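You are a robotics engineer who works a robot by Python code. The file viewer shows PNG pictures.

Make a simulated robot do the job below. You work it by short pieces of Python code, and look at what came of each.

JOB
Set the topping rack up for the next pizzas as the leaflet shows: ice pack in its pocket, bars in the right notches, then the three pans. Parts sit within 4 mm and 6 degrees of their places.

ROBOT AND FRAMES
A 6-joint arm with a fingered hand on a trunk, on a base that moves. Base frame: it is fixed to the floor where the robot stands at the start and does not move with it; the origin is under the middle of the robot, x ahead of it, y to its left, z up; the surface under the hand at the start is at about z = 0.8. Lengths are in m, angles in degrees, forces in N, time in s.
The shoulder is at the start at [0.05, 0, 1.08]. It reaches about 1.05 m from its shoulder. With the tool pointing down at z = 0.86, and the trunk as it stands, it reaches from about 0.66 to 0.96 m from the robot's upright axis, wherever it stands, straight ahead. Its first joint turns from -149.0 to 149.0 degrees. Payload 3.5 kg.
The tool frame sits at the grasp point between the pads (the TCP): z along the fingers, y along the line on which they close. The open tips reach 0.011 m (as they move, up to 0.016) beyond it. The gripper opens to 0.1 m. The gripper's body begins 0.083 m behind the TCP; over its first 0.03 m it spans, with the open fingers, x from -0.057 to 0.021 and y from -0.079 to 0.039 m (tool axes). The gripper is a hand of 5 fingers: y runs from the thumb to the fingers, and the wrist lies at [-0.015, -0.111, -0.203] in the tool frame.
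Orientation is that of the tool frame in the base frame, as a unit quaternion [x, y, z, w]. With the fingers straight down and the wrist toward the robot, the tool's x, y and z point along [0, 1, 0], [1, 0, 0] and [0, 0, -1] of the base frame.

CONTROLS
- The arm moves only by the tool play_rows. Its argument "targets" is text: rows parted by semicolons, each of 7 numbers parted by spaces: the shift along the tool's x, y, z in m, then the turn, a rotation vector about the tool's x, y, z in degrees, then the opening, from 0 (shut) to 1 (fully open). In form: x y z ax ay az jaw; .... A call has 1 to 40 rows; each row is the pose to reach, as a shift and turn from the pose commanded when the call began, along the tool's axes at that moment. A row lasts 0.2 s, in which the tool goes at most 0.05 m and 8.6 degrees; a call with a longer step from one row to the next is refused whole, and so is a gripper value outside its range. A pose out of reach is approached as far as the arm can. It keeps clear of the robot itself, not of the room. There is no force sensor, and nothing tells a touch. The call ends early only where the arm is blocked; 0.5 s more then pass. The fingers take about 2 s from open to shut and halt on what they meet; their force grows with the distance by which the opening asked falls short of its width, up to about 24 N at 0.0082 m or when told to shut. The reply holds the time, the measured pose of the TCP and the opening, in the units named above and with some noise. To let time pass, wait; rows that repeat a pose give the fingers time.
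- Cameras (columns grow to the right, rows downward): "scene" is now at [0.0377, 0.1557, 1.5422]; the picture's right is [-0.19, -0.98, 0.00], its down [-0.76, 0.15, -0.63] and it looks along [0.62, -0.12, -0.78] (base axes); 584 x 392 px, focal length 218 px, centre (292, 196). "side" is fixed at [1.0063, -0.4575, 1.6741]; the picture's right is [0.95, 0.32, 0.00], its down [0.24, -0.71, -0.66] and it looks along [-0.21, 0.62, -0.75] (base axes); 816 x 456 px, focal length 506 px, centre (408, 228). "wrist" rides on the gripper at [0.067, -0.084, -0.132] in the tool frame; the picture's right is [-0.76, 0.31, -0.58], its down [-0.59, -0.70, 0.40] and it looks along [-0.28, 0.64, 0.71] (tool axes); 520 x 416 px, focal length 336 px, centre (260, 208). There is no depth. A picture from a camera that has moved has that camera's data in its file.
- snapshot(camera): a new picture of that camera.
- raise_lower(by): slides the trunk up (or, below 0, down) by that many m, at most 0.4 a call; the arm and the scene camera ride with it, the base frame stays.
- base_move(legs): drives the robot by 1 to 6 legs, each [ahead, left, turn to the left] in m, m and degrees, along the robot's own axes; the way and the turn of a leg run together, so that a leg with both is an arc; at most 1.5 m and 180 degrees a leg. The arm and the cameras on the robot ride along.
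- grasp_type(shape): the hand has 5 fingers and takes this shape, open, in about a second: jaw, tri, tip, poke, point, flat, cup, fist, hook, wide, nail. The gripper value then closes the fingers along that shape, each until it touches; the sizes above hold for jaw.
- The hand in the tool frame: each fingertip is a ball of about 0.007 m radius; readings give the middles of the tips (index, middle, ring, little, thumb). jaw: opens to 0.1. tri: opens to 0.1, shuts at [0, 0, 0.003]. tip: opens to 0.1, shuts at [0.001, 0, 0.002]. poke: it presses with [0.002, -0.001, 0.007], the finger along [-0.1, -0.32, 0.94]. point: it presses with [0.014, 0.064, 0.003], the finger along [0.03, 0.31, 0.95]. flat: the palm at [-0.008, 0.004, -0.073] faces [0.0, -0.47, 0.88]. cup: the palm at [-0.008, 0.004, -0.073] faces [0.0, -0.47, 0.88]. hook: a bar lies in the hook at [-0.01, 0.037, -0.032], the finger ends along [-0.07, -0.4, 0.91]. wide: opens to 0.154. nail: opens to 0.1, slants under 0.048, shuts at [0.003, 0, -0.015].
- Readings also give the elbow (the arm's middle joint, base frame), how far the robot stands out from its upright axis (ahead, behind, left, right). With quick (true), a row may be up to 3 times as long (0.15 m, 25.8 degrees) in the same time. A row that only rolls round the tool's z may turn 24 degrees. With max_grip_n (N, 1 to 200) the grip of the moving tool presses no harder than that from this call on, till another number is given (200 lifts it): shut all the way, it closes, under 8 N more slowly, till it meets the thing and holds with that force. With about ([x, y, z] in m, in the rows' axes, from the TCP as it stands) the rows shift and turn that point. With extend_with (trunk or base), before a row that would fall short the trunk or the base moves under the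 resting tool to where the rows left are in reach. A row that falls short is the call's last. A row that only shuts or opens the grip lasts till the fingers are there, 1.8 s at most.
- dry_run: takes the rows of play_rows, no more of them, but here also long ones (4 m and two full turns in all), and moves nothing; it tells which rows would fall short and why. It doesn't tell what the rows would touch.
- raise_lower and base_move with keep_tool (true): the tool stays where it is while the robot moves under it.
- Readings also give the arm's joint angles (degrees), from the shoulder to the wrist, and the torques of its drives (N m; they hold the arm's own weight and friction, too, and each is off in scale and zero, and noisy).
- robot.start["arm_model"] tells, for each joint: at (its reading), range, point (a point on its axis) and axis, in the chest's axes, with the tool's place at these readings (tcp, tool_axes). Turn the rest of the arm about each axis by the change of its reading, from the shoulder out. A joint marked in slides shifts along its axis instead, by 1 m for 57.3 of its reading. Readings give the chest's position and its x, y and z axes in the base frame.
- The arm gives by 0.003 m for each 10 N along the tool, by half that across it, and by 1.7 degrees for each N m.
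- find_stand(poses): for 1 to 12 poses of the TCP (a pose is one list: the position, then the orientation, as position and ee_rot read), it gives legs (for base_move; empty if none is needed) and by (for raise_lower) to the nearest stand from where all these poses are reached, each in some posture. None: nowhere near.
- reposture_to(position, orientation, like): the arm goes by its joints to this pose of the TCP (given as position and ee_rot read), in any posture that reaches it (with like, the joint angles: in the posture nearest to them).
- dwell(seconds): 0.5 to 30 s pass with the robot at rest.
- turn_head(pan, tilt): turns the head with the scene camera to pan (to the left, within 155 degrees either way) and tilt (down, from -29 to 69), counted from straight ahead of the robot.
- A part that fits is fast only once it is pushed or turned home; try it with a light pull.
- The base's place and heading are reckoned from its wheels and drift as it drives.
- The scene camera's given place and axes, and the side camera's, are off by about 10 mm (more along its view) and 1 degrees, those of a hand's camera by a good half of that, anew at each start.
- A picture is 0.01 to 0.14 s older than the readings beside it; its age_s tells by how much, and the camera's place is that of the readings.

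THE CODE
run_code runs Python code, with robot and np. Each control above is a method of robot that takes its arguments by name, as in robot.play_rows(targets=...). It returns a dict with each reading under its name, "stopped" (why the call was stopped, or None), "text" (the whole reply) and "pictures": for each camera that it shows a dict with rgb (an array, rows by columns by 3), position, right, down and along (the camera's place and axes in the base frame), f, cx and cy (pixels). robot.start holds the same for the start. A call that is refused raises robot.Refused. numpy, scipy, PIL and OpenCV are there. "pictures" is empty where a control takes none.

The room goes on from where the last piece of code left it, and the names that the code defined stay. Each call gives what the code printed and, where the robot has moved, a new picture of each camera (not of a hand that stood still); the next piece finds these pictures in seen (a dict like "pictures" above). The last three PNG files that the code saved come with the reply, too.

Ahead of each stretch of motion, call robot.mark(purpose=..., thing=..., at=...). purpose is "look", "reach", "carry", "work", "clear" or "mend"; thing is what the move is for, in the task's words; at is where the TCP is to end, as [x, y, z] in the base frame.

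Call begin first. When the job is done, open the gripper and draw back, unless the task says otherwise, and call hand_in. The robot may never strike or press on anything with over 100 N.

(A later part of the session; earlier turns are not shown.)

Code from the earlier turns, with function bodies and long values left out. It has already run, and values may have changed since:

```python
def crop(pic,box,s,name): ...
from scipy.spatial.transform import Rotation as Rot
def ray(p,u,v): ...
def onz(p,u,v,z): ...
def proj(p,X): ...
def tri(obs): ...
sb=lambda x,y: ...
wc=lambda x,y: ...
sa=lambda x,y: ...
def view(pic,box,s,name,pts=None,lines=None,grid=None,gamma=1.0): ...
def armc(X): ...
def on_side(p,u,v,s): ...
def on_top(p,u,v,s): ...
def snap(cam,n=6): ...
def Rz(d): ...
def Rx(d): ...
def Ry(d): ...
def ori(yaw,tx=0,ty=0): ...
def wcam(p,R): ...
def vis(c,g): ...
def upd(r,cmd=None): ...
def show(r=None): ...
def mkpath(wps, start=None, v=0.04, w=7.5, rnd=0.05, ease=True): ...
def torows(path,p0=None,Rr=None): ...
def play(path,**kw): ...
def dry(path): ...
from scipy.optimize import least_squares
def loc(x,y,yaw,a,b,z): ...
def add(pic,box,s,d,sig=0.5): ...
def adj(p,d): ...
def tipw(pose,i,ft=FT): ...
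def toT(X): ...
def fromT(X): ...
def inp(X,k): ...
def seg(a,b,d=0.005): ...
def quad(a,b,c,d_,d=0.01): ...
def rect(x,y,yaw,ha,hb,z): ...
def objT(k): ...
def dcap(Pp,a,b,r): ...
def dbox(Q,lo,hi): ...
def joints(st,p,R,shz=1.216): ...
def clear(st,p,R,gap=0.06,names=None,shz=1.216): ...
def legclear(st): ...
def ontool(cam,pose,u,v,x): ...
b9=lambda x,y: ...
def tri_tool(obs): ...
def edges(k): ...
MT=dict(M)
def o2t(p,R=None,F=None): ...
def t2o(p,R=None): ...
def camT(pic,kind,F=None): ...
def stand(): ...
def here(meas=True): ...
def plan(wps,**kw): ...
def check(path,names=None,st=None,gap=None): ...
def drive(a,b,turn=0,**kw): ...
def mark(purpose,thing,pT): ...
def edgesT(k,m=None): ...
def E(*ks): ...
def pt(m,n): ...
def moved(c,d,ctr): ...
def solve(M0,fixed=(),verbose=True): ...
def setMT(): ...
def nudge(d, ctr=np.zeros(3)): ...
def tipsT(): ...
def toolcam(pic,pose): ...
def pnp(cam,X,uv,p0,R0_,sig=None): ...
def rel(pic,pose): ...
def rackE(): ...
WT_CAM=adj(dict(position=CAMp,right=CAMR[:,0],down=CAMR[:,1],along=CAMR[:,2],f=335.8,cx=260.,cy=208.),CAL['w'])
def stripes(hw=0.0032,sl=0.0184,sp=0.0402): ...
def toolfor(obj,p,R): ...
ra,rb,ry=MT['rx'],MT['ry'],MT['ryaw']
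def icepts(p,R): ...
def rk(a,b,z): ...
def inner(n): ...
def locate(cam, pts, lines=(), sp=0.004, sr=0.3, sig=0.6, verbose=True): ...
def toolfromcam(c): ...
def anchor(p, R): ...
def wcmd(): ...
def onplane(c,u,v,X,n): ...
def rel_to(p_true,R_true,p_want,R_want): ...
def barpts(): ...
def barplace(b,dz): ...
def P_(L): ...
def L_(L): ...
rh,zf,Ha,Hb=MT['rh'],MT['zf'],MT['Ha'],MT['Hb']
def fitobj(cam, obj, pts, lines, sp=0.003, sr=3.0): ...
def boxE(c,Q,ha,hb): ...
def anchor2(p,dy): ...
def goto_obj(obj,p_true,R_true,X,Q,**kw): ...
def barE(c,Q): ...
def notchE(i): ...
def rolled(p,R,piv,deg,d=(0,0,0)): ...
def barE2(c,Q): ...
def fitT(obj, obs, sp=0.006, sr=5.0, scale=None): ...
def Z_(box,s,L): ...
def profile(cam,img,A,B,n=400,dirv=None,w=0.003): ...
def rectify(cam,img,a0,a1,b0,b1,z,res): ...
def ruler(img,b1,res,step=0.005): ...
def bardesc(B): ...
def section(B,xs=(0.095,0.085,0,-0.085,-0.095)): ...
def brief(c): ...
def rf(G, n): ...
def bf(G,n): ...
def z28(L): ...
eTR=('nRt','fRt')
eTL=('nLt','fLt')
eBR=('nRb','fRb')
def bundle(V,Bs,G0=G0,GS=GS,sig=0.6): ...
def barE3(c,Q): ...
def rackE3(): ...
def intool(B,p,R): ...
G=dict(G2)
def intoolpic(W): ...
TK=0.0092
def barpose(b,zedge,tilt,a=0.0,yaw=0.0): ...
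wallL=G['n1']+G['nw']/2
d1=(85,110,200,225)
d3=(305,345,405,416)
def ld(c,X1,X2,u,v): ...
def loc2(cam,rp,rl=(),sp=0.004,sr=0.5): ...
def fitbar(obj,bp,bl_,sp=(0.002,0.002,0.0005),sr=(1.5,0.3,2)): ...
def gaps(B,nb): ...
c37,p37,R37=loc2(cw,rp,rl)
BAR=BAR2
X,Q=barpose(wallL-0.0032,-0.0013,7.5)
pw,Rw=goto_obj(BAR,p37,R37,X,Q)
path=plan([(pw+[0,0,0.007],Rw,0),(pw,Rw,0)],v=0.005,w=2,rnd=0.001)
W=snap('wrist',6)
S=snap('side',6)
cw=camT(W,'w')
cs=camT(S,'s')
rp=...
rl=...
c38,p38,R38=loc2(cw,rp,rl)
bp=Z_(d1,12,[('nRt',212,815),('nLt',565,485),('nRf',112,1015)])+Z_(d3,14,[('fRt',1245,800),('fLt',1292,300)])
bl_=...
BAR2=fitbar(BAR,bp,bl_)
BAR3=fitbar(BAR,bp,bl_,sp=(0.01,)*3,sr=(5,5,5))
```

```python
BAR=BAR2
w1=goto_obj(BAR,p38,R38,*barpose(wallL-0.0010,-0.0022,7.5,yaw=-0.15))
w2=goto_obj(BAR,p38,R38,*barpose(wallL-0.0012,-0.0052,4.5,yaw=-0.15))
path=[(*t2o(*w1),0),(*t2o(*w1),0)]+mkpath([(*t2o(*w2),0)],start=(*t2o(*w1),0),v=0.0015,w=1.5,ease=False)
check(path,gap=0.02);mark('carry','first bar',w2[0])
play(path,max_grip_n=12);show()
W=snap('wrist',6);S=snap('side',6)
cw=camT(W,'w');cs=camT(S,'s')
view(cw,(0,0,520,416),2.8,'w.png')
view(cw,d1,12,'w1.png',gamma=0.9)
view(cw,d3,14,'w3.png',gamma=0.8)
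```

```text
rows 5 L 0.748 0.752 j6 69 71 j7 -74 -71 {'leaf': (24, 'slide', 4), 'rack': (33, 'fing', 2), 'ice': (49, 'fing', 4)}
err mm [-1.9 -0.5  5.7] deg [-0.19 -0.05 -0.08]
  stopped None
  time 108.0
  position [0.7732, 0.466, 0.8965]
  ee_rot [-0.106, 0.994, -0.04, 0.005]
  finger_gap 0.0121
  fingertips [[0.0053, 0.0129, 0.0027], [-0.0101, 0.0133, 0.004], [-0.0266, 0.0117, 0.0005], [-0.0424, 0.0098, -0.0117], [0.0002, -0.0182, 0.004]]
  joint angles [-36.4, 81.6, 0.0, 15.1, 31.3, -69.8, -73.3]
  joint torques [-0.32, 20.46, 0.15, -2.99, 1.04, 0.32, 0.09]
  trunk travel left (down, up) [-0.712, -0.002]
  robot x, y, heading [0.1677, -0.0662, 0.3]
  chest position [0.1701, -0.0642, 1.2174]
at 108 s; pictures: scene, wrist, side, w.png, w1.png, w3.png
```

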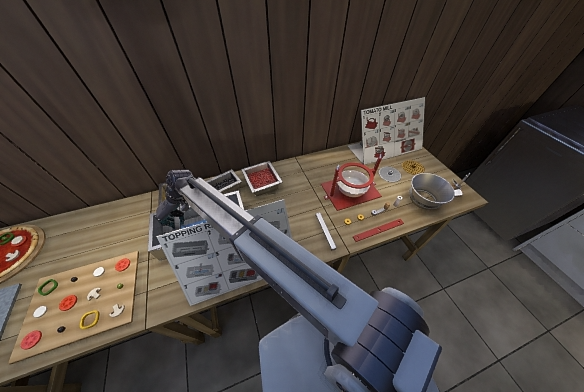

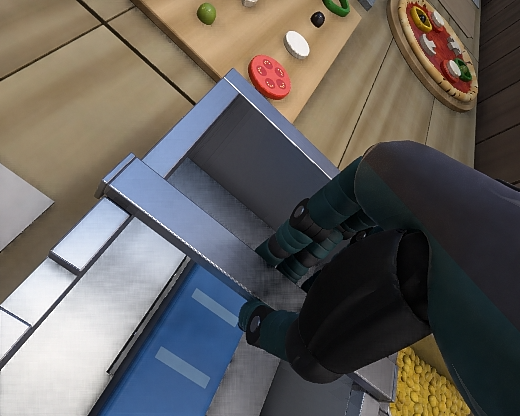

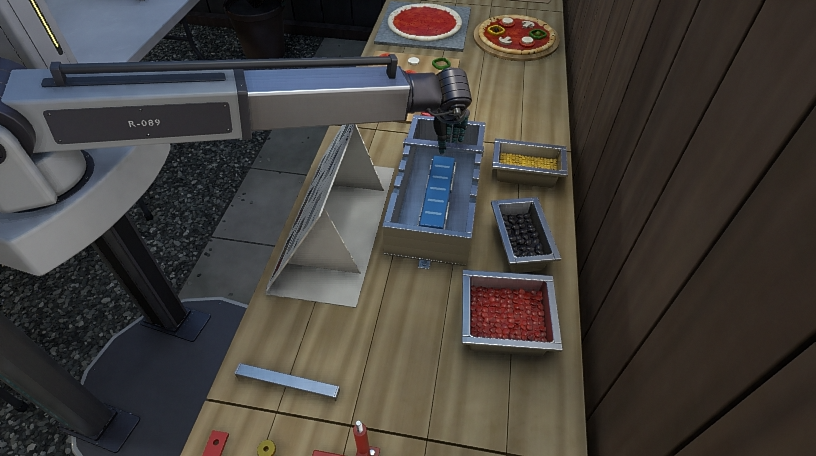

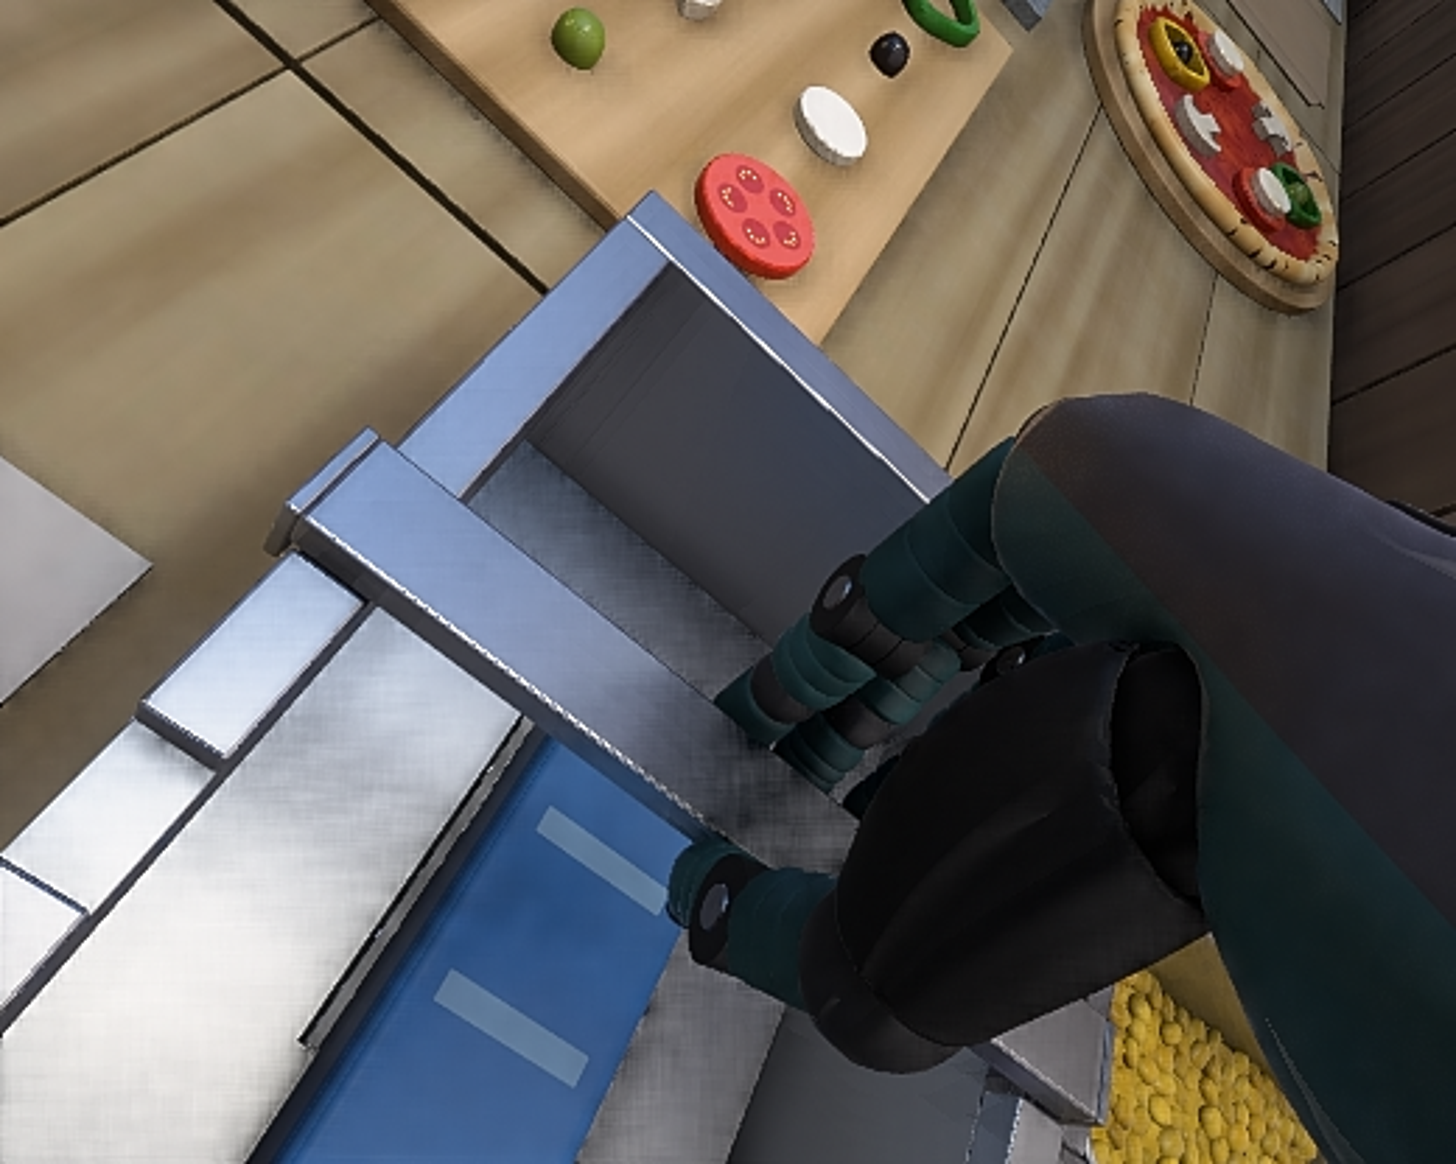

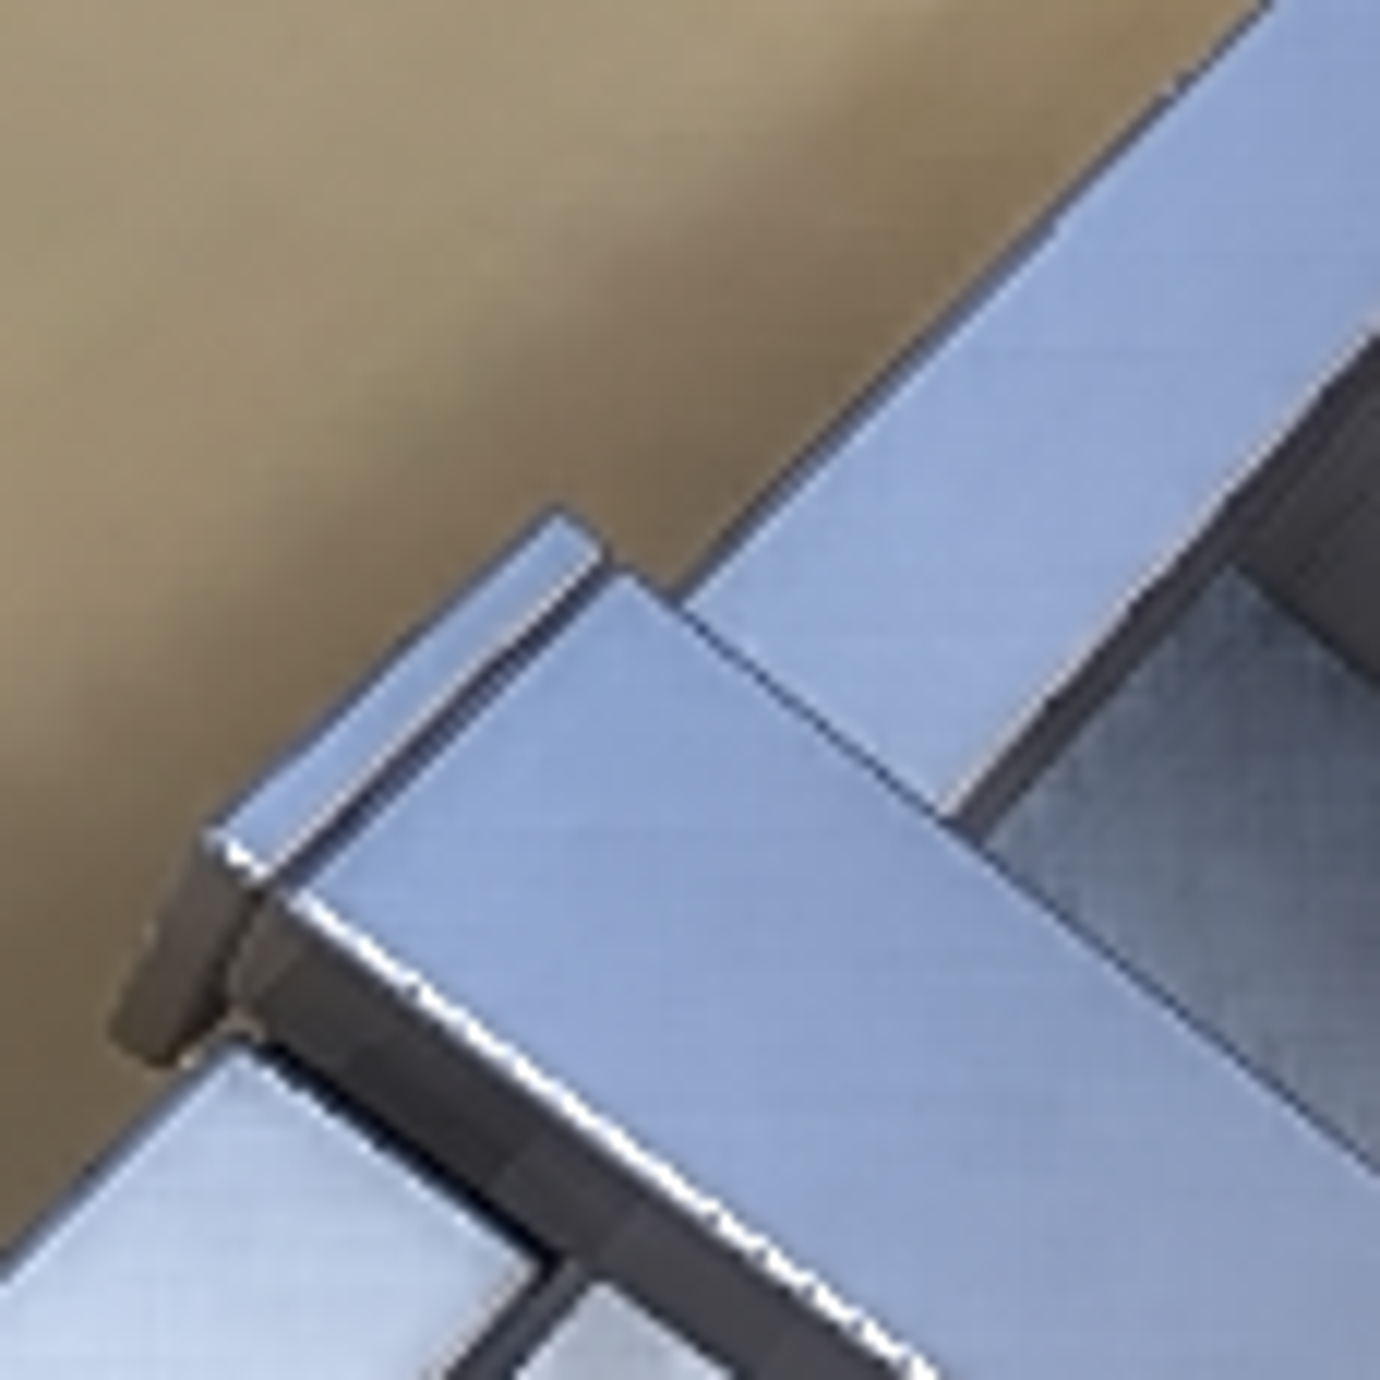

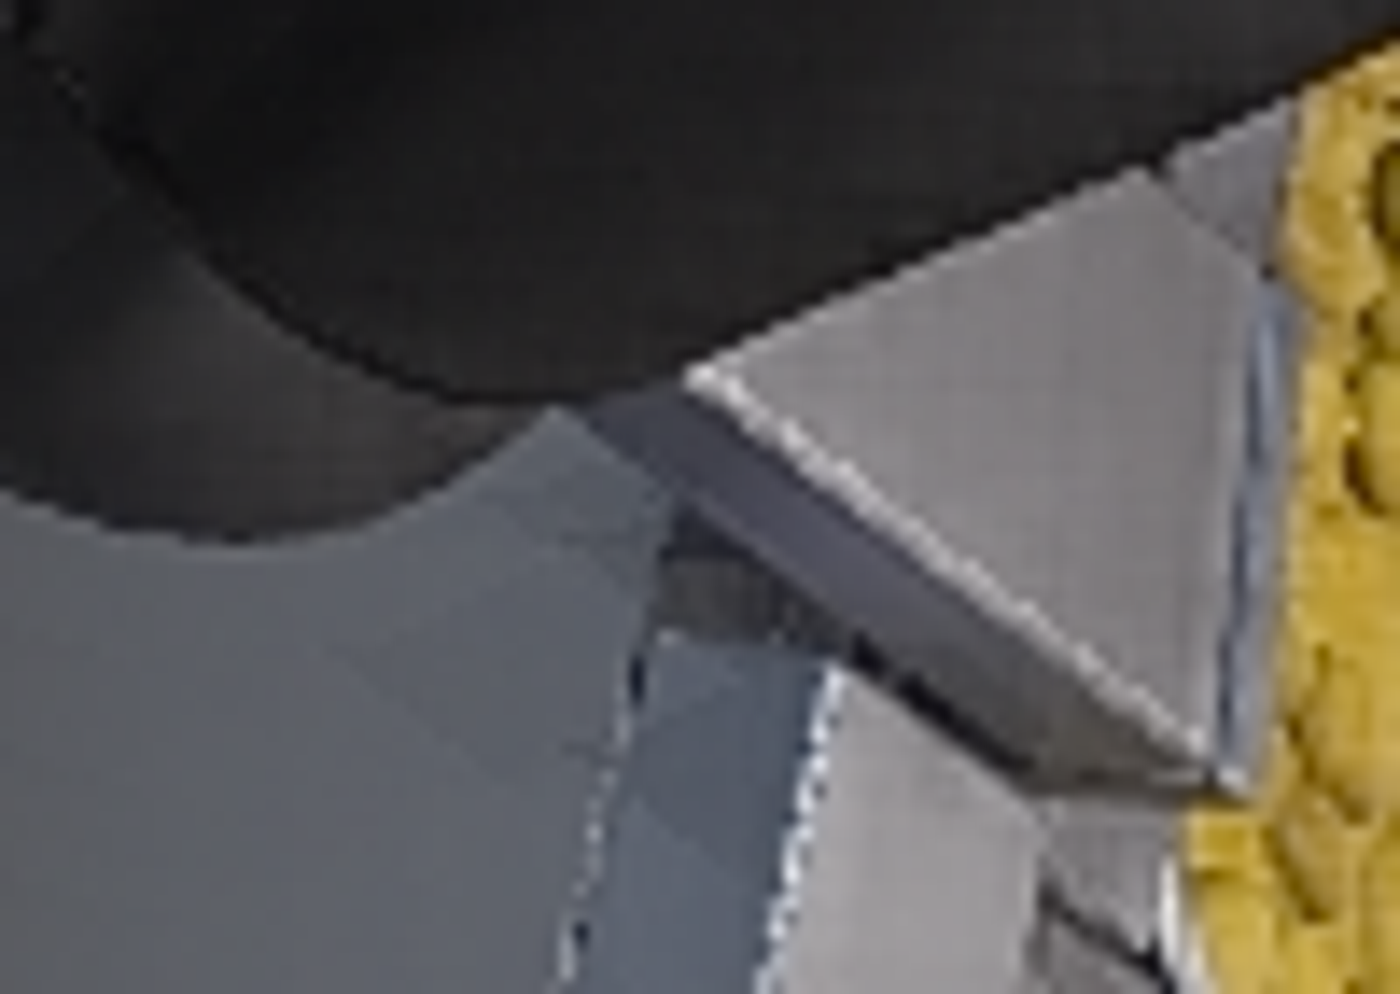

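```python
rp=z28([('CoNL',653,189),('CiNL',670,261),('n2o',139,701),('n2i',226,760),('n3i',88,913)])+Z_(d1,12,[('n1o',240,1032),('n1i',552,1262)])+Z_(d3,14,[('f1i',835,655),('f1o',1050,815),('f1ib',660,630)])
rl=z28([('CoNL','CoFL',953,477),('CiNL','CiFL',927,503)])+Z_(d1,12,[('CoNL','CoNR',670,590),('CiNL','CiNR',955,820)])
c39,p39,R39=loc2(cw,rp,rl)
bp=Z_(d1,12,[('nRt',200,835),('nLt',558,502),('nRf',103,1040)])+Z_(d3,14,[('fRt',1258,800),('fLt',1305,305)])
bl_=Z_(d1,12,[(*eTR,932,1375),(*eTL,1378,1175),(*eTL,630,572),(*eBR,738,1378),(*eBR,605,1277)])+Z_(d3,14,[(*eTR,690,378),(*eTL,1145,168),(*eBR,560,405),(*eBR,675,500)])
BAR2=fitbar(BAR,bp,bl_)
gaps((p39+R39@BAR2[0],R39@BAR2[1]),G['n1'])
```

```text
shift mm [ 2.2 -0.2 -1.8] turn [-0.1  -0.05  0.23] rms 0.38 sd [0.6 0.4 0.6]
[ 0.   0.2  0.2 -0.6  0.6  0.2 -0.1 -0.3  0.1  0.3 -0.1 -0.1 -0.5 -0.   0.  -0.2  0.3  0.1 -0.2  0.2 -0.6  0.2  0.6 -1. ]
tool [-0.0028  0.0854  0.8945] cmd [-0.0027  0.0853  0.8908] [-0.13  0.03  0.3 ]
bar moved [-0.3 -0.4 -0.1] [ 0.03 -0.14 -0.29] [ 0.4 -0.2 -0.2  0.5 -0.  -0.5 -0.   0.1 -0.1 -0.1 -0.7  0.4  0.3 -0.2 -0.3  0.5 -0.4 -0.2  0.3]
near BL gap 1.3 z -5.4 | BR gap 2.1 z -3.8
far BL gap 1.1 z -4.7 | BR gap 2.3 z -3.1
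a offset -0.5
yaw 0.05 pitch -0.23 roll 4.65
at 108 s; pictures: none, as the robot has not moved
```

```python
BAR=BAR2
w2=goto_obj(BAR,p39,R39,*barpose(wallL-0.0016,-0.0094,0.8,a=0.0001,yaw=-0.1))
path=plan([(*w2,0)],v=0.002,w=1.5,ease=False)
check(path,gap=0.02);mark('carry','first bar',w2[0])
play(path,max_grip_n=12)
mark('clear','first bar',w2[0])
play([(path[-1][0],path[-1][1],0.26),(path[-1][0],path[-1][1],0.40)]);show()
W=snap('wrist',6);S=snap('side',6)
cw=camT(W,'w');cs=camT(S,'s')
view(cw,(0,0,520,416),2.8,'w.png')
view(cw,d1,12,'w1.png',gamma=0.9)
view(cs,(395,105,505,180),13,'s.png',gamma=0.8)
```

```text
rows 3 L 0.744 0.746 j6 68 69 j7 -76 -75 {'leaf': (16, 'slide', 2), 'rack': (31, 'fing', 2), 'ice': (46, 'fing', 2)}
err mm [-2.  -0.1  4.4] deg [-0.38  0.07  0.18]
err mm [-1.6  0.3  4.9] deg [-0.38  0.07  0.07]
  stopped None
  time 111.0
  position [0.7742, 0.4661, 0.891]
  ee_rot [-0.106, 0.994, -0.008, 0.0]
  finger_gap 0.0369
  fingertips [[0.0058, 0.0264, 0.0034], [-0.0109, 0.0283, 0.0037], [-0.0276, 0.0274, 0.0008], [-0.0423, 0.0297, -0.0112], [-0.0011, -0.0272, 0.003]]
  joint angles [-35.3, 80.6, 0.0, 14.9, 35.7, -68.6, -76.2]
  joint torques [0.47, 19.61, 0.15, -3.81, 0.82, 0.18, 0.06]
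  trunk travel left (down, up) [-0.712, -0.002]
  robot x, y, heading [0.1677, -0.0662, 0.3]
  chest position [0.1701, -0.0641, 1.2174]
at 111 s; pictures: scene, wrist, side, w.png, w1.png, s.png
```

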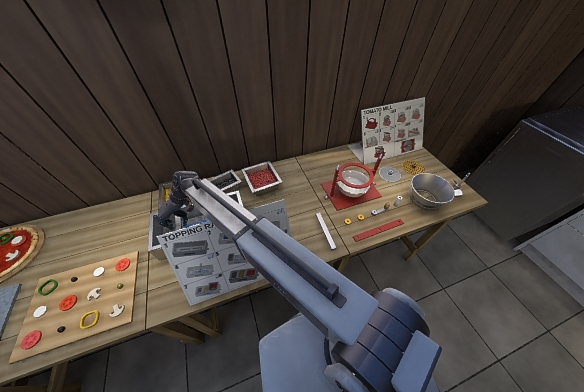

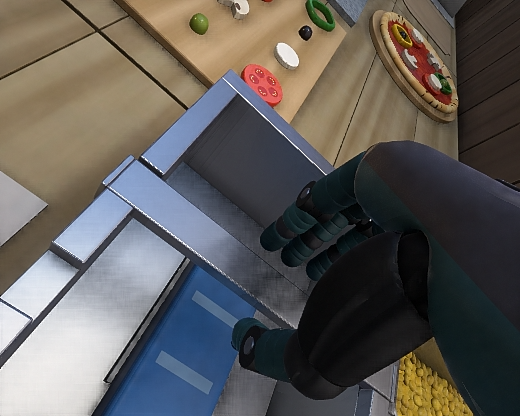

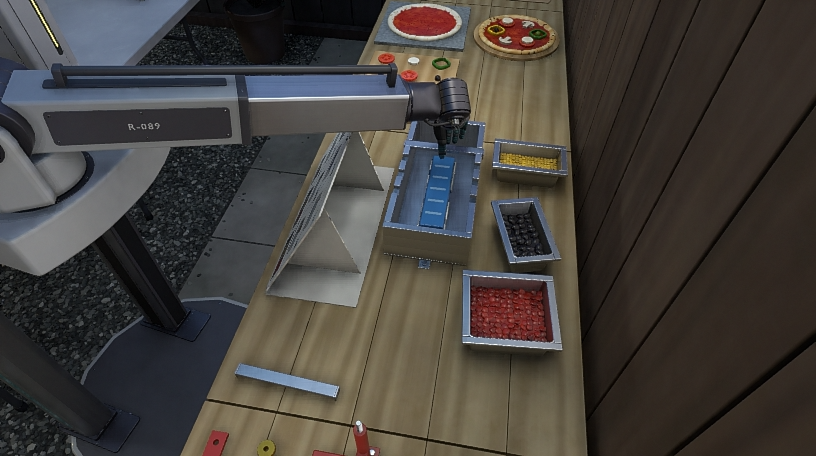

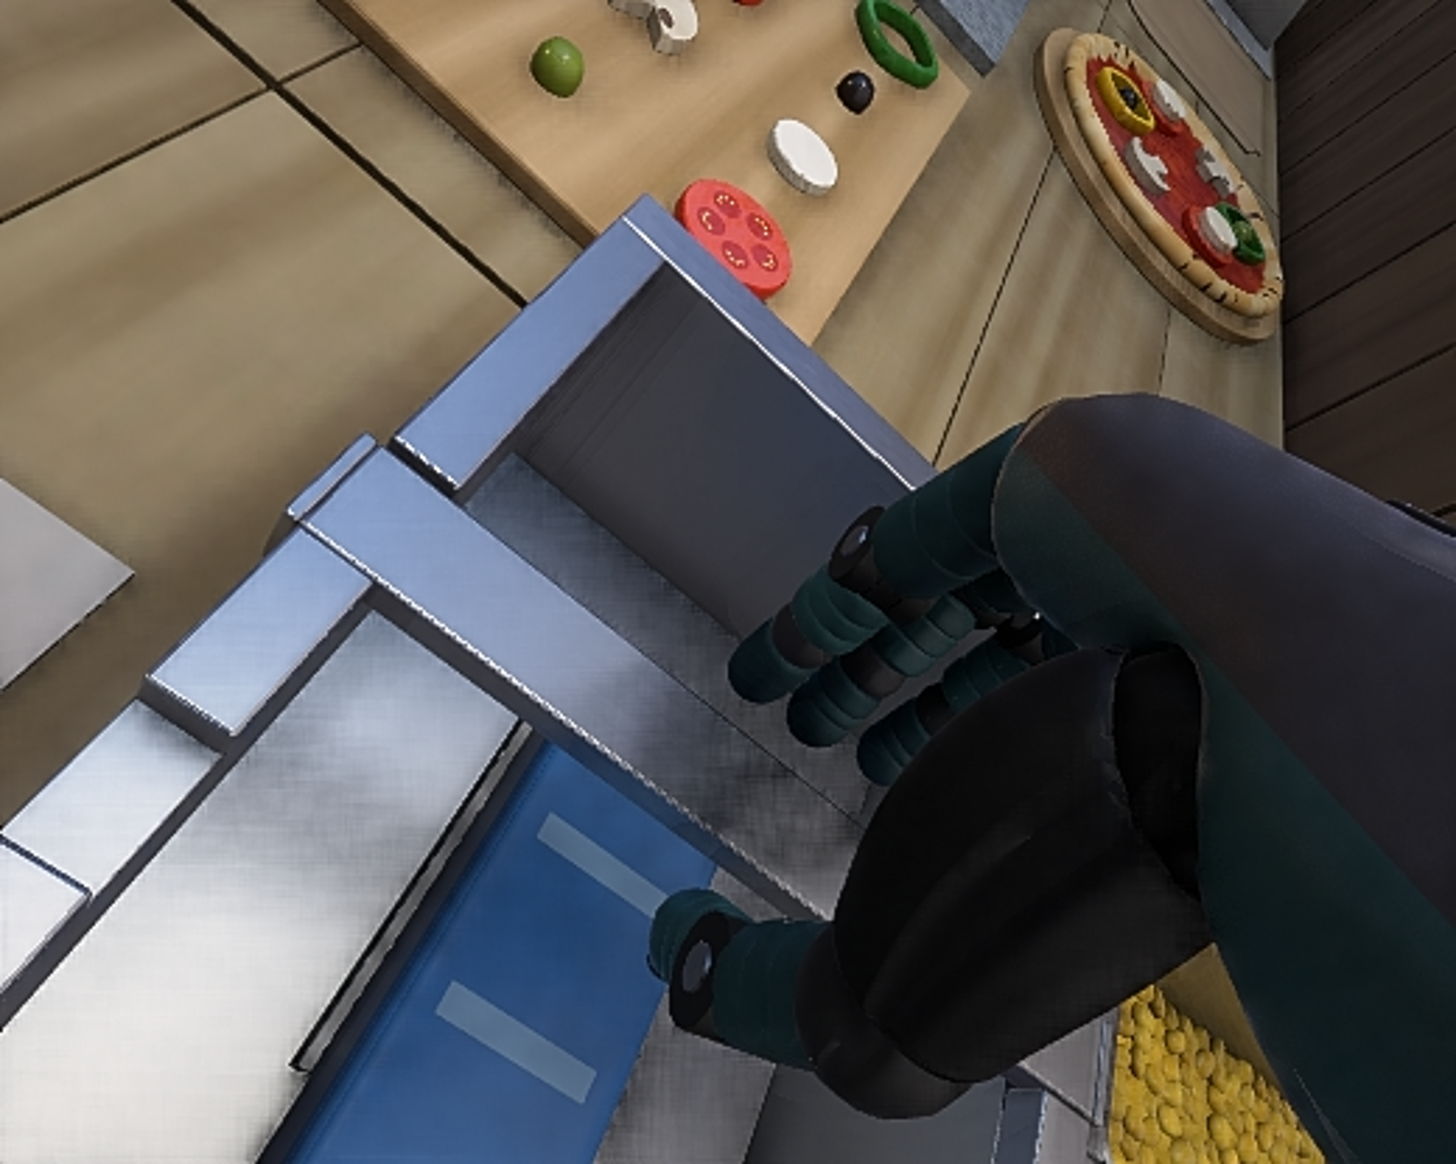

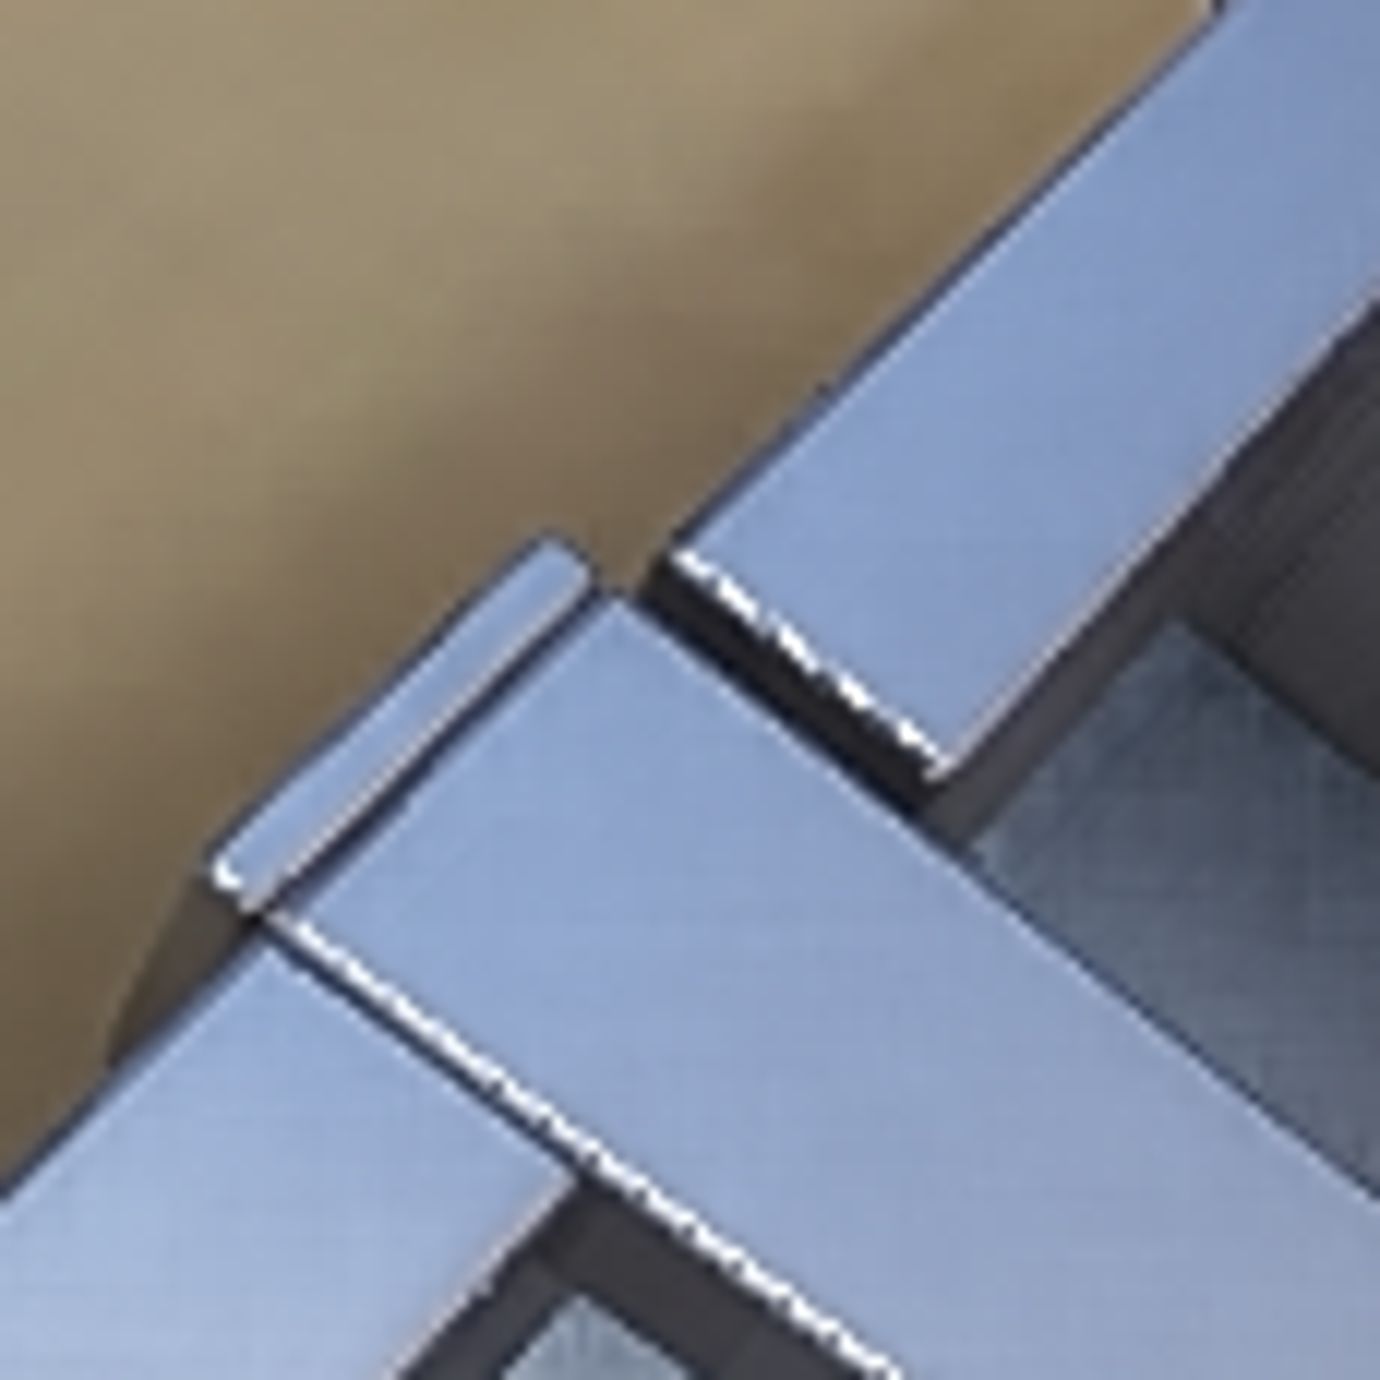

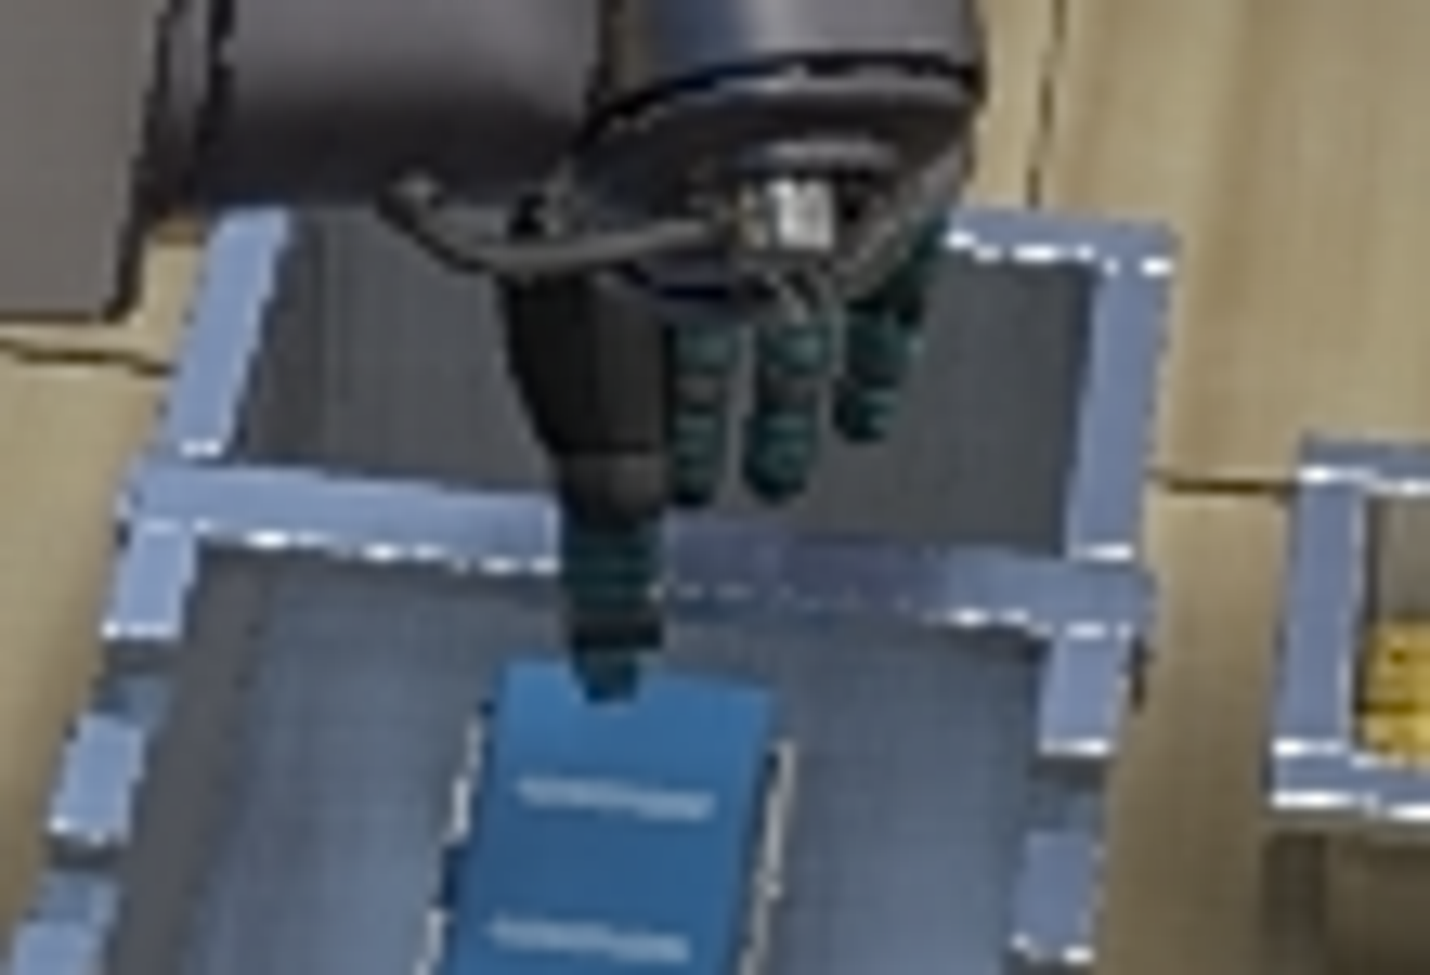

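```python
pc,Rc=here(False)
GRIP=(np.array([-0.0015,-0.0012,-0.0028]),Rz(3.5)@np.diag([1.,-1,-1]))
BA=(np.array([MT['Ax'],MT['Ay'],MT['zt']+G['th']]),Rz(MT['Ayaw']+180))
pg,Rg=toolfor(GRIP,*BA);print(pg,np.round(Rg,3),stand())
pre=pg+[0,0,0.03-0.0037]
wps=[(pc+[0,-0.005,0.05],Rc,0.4),(np.array([-0.01,-0.15,0.945]),Rg,0.4),(np.array([-0.04,-0.40,0.93]),Rg,0.4),(np.array([-0.17,-0.495,0.895]),Rg,0.42),(pre+[0,0,0.02],Rg,0.42),(pre,Rg,0.42)]
path=plan(wps,v=0.042,rnd=0.04)
check(path,gap=0.04);print(robot.dry_run(targets=torows(path))['text'][:80])
for p,R,j in path[:4]: print(np.round(o2t(p,R)[0],4))
```

```text
[-0.2039 -0.5138  0.8134] [[-1.    -0.004  0.   ]
 [-0.004  1.     0.   ]
 [ 0.     0.    -1.   ]] (np.float64(-0.6874617043035338), np.float64(-0.34346945615991203), np.float64(-8.903542238408189))
rows 20 L 0.55 0.739 j6 70 95 j7 -126 -76 {'leaf': (33, 'slide', 0), 'rack': (35, 'fing', 8), 'mill': (46, 'wrist', 19)}
every row is in reach
fingertips at the last pose, as now bent (base frame): [[0
[-0.0021  0.0822  0.9086]
[-0.0028  0.0609  0.9314]
[-0.004   0.0246  0.9382]
[-0.0054 -0.0166  0.9398]
at 111 s; pictures: scene, wrist, side
```

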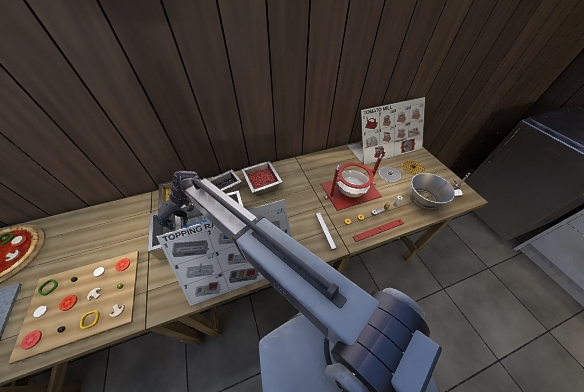

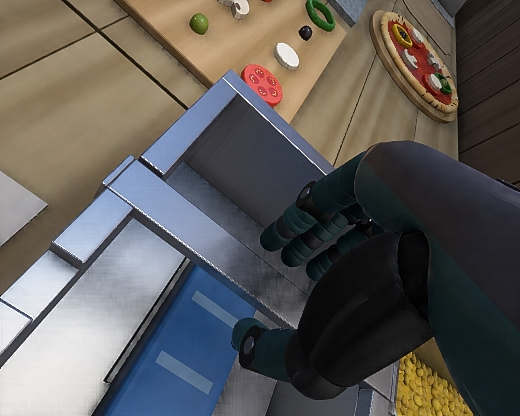

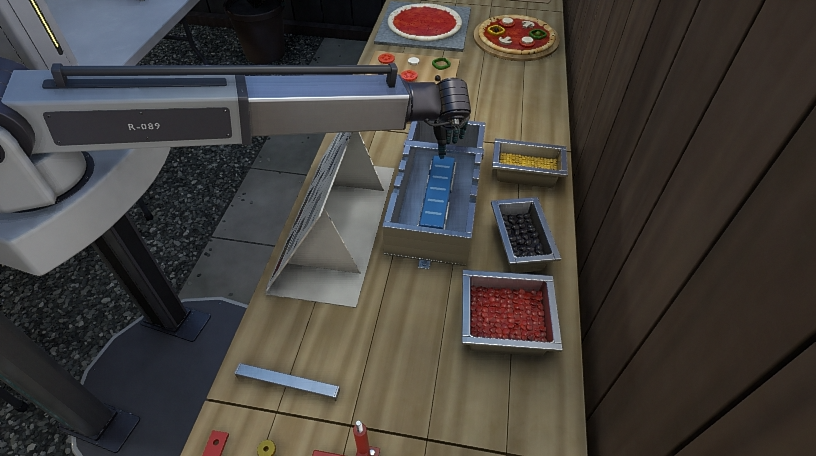

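```python
mark('reach','second bar',pre)
play(path);show()
W=snap('wrist',6);S=snap('side',4)
cw=camT(W,'w');cs=camT(S,'s')
view(cw,(0,0,520,416),2.8,'w.png',lines=barE3(*BA))
view(cs,(200,300,400,440),7,'s.png',lines=barE3(*BA),pts=tipsT())
```

```text
err mm [-2.8 -0.5  5.2] deg [-0.1  -0.12 -0.01]
  stopped None
  time 116.2
  position [0.6695, -0.1575, 0.8449]
  ee_rot [-0.082, 0.997, -0.001, 0.001]
  finger_gap 0.0393
  fingertips [[0.0058, 0.0264, 0.0034], [-0.0109, 0.0283, 0.0037], [-0.0271, 0.0273, 0.0008], [-0.0431, 0.0301, -0.0127], [-0.0006, -0.0295, 0.0027]]
  joint angles [22.9, 72.1, 0.0, 3.9, 30.7, -93.1, -126.0]
  joint torques [0.99, 13.45, 0.29, -7.62, 0.71, -0.49, 0.03]
  trunk travel left (down, up) [-0.712, -0.002]
  robot x, y, heading [0.1677, -0.0662, 0.3]
  chest position [0.1696, -0.065, 1.2177]
at 116 s; pictures: scene, wrist, side, w.png, s.png
```

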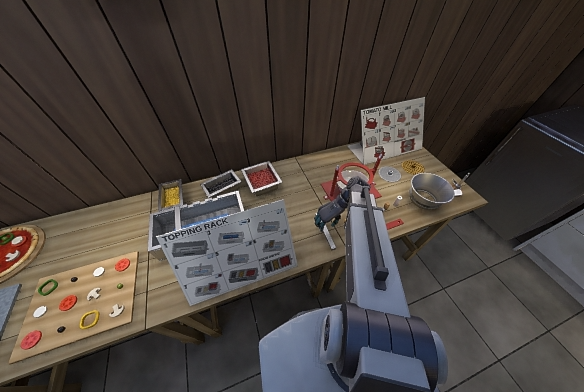

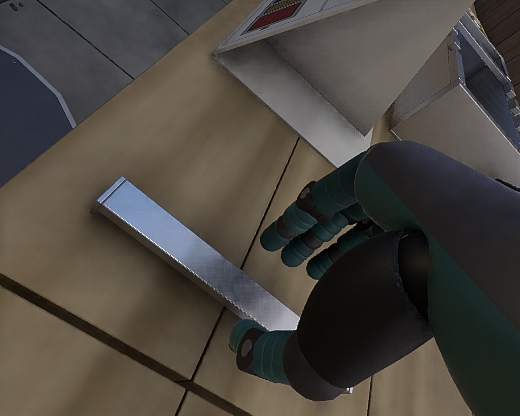

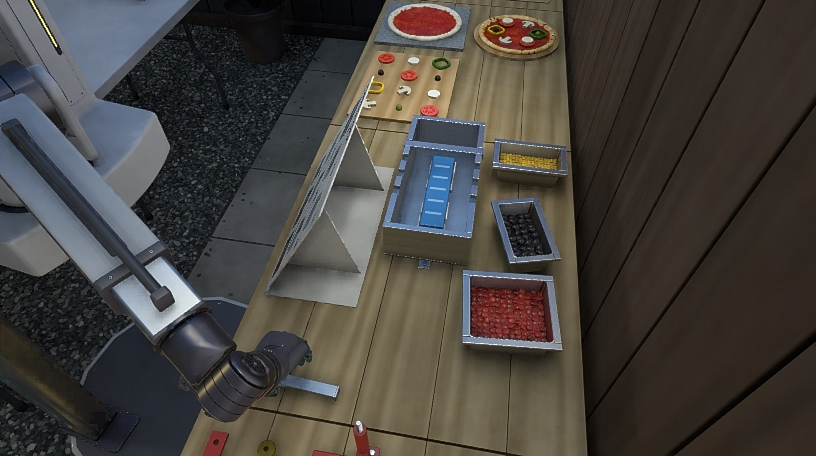

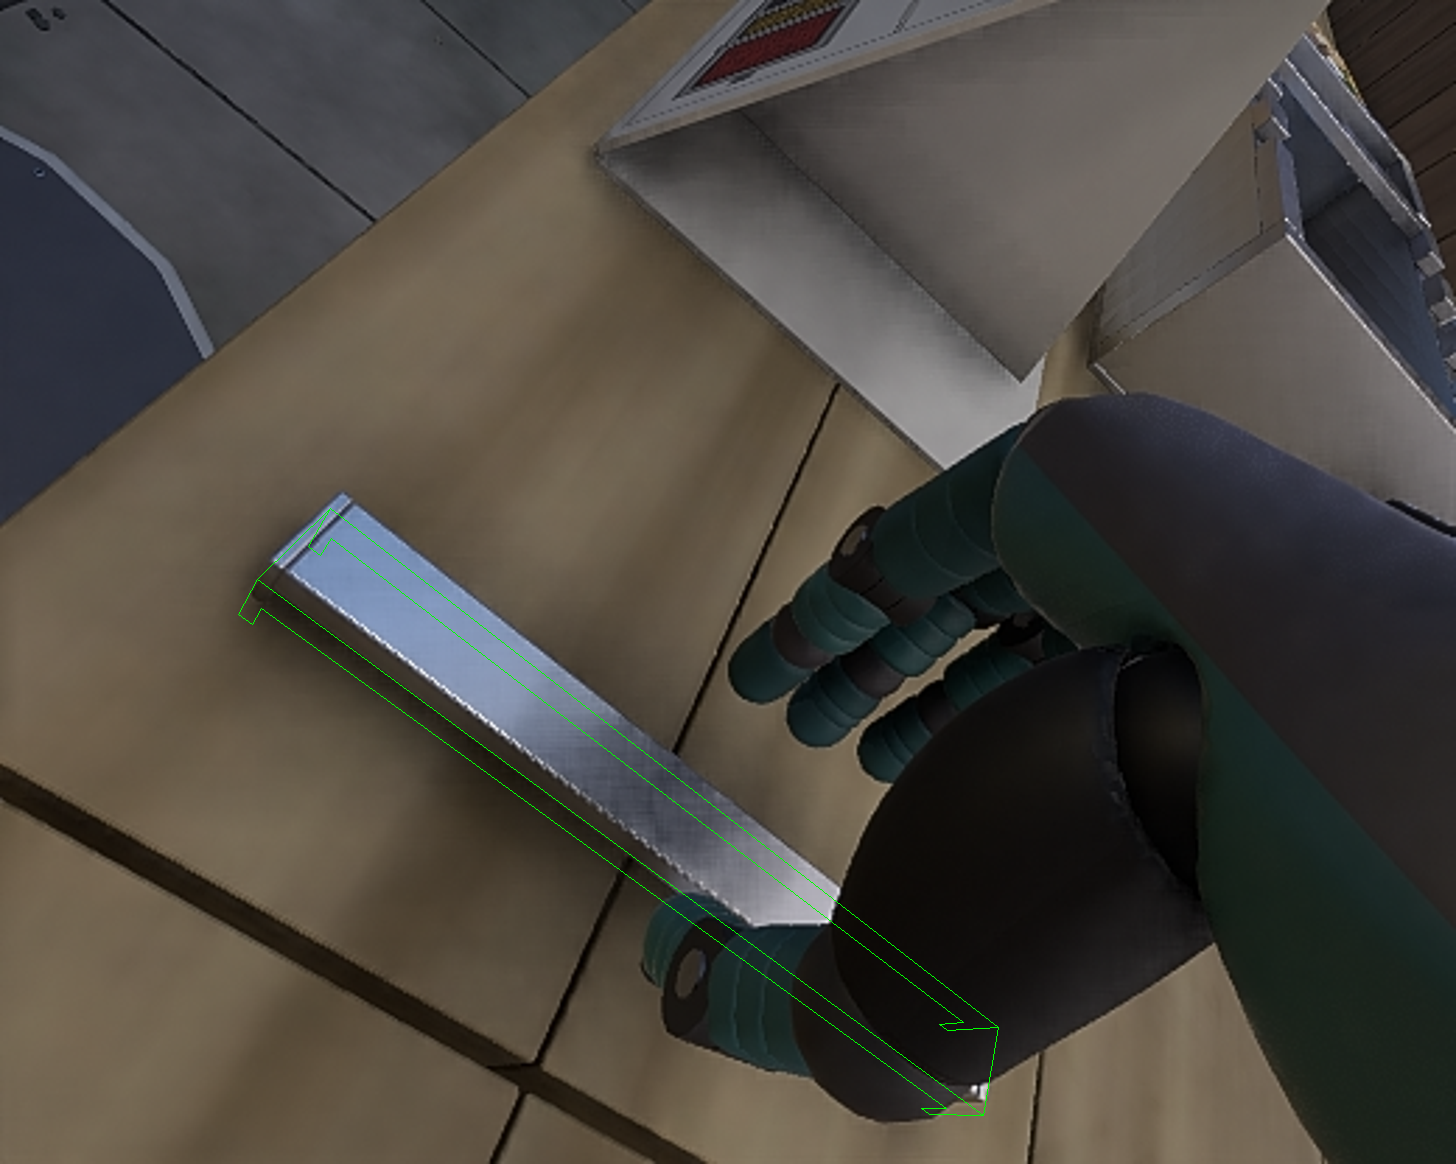

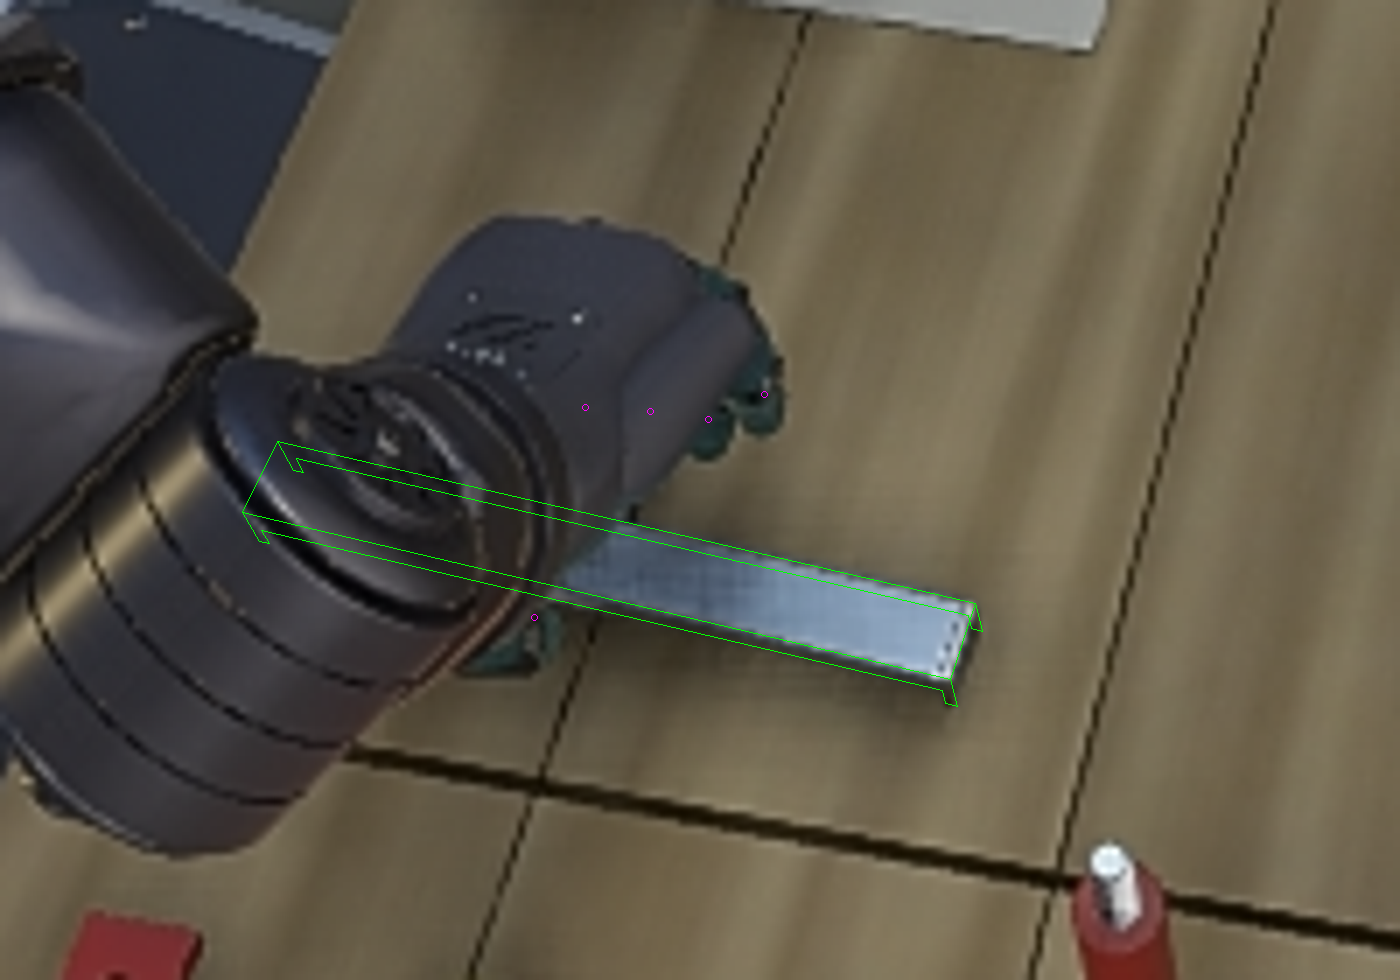

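```python
d1=(75,160,175,260);d3=(310,360,380,416)
view(cw,d1,13,'w1.png',gamma=0.6)
view(cw,d3,16,'w3.png',gamma=0.7)
view(cw,(205,255,315,345),12,'w2.png',gamma=0.7)
```

```text
at 116 s; pictures: w1.png, w3.png, w2.png
```

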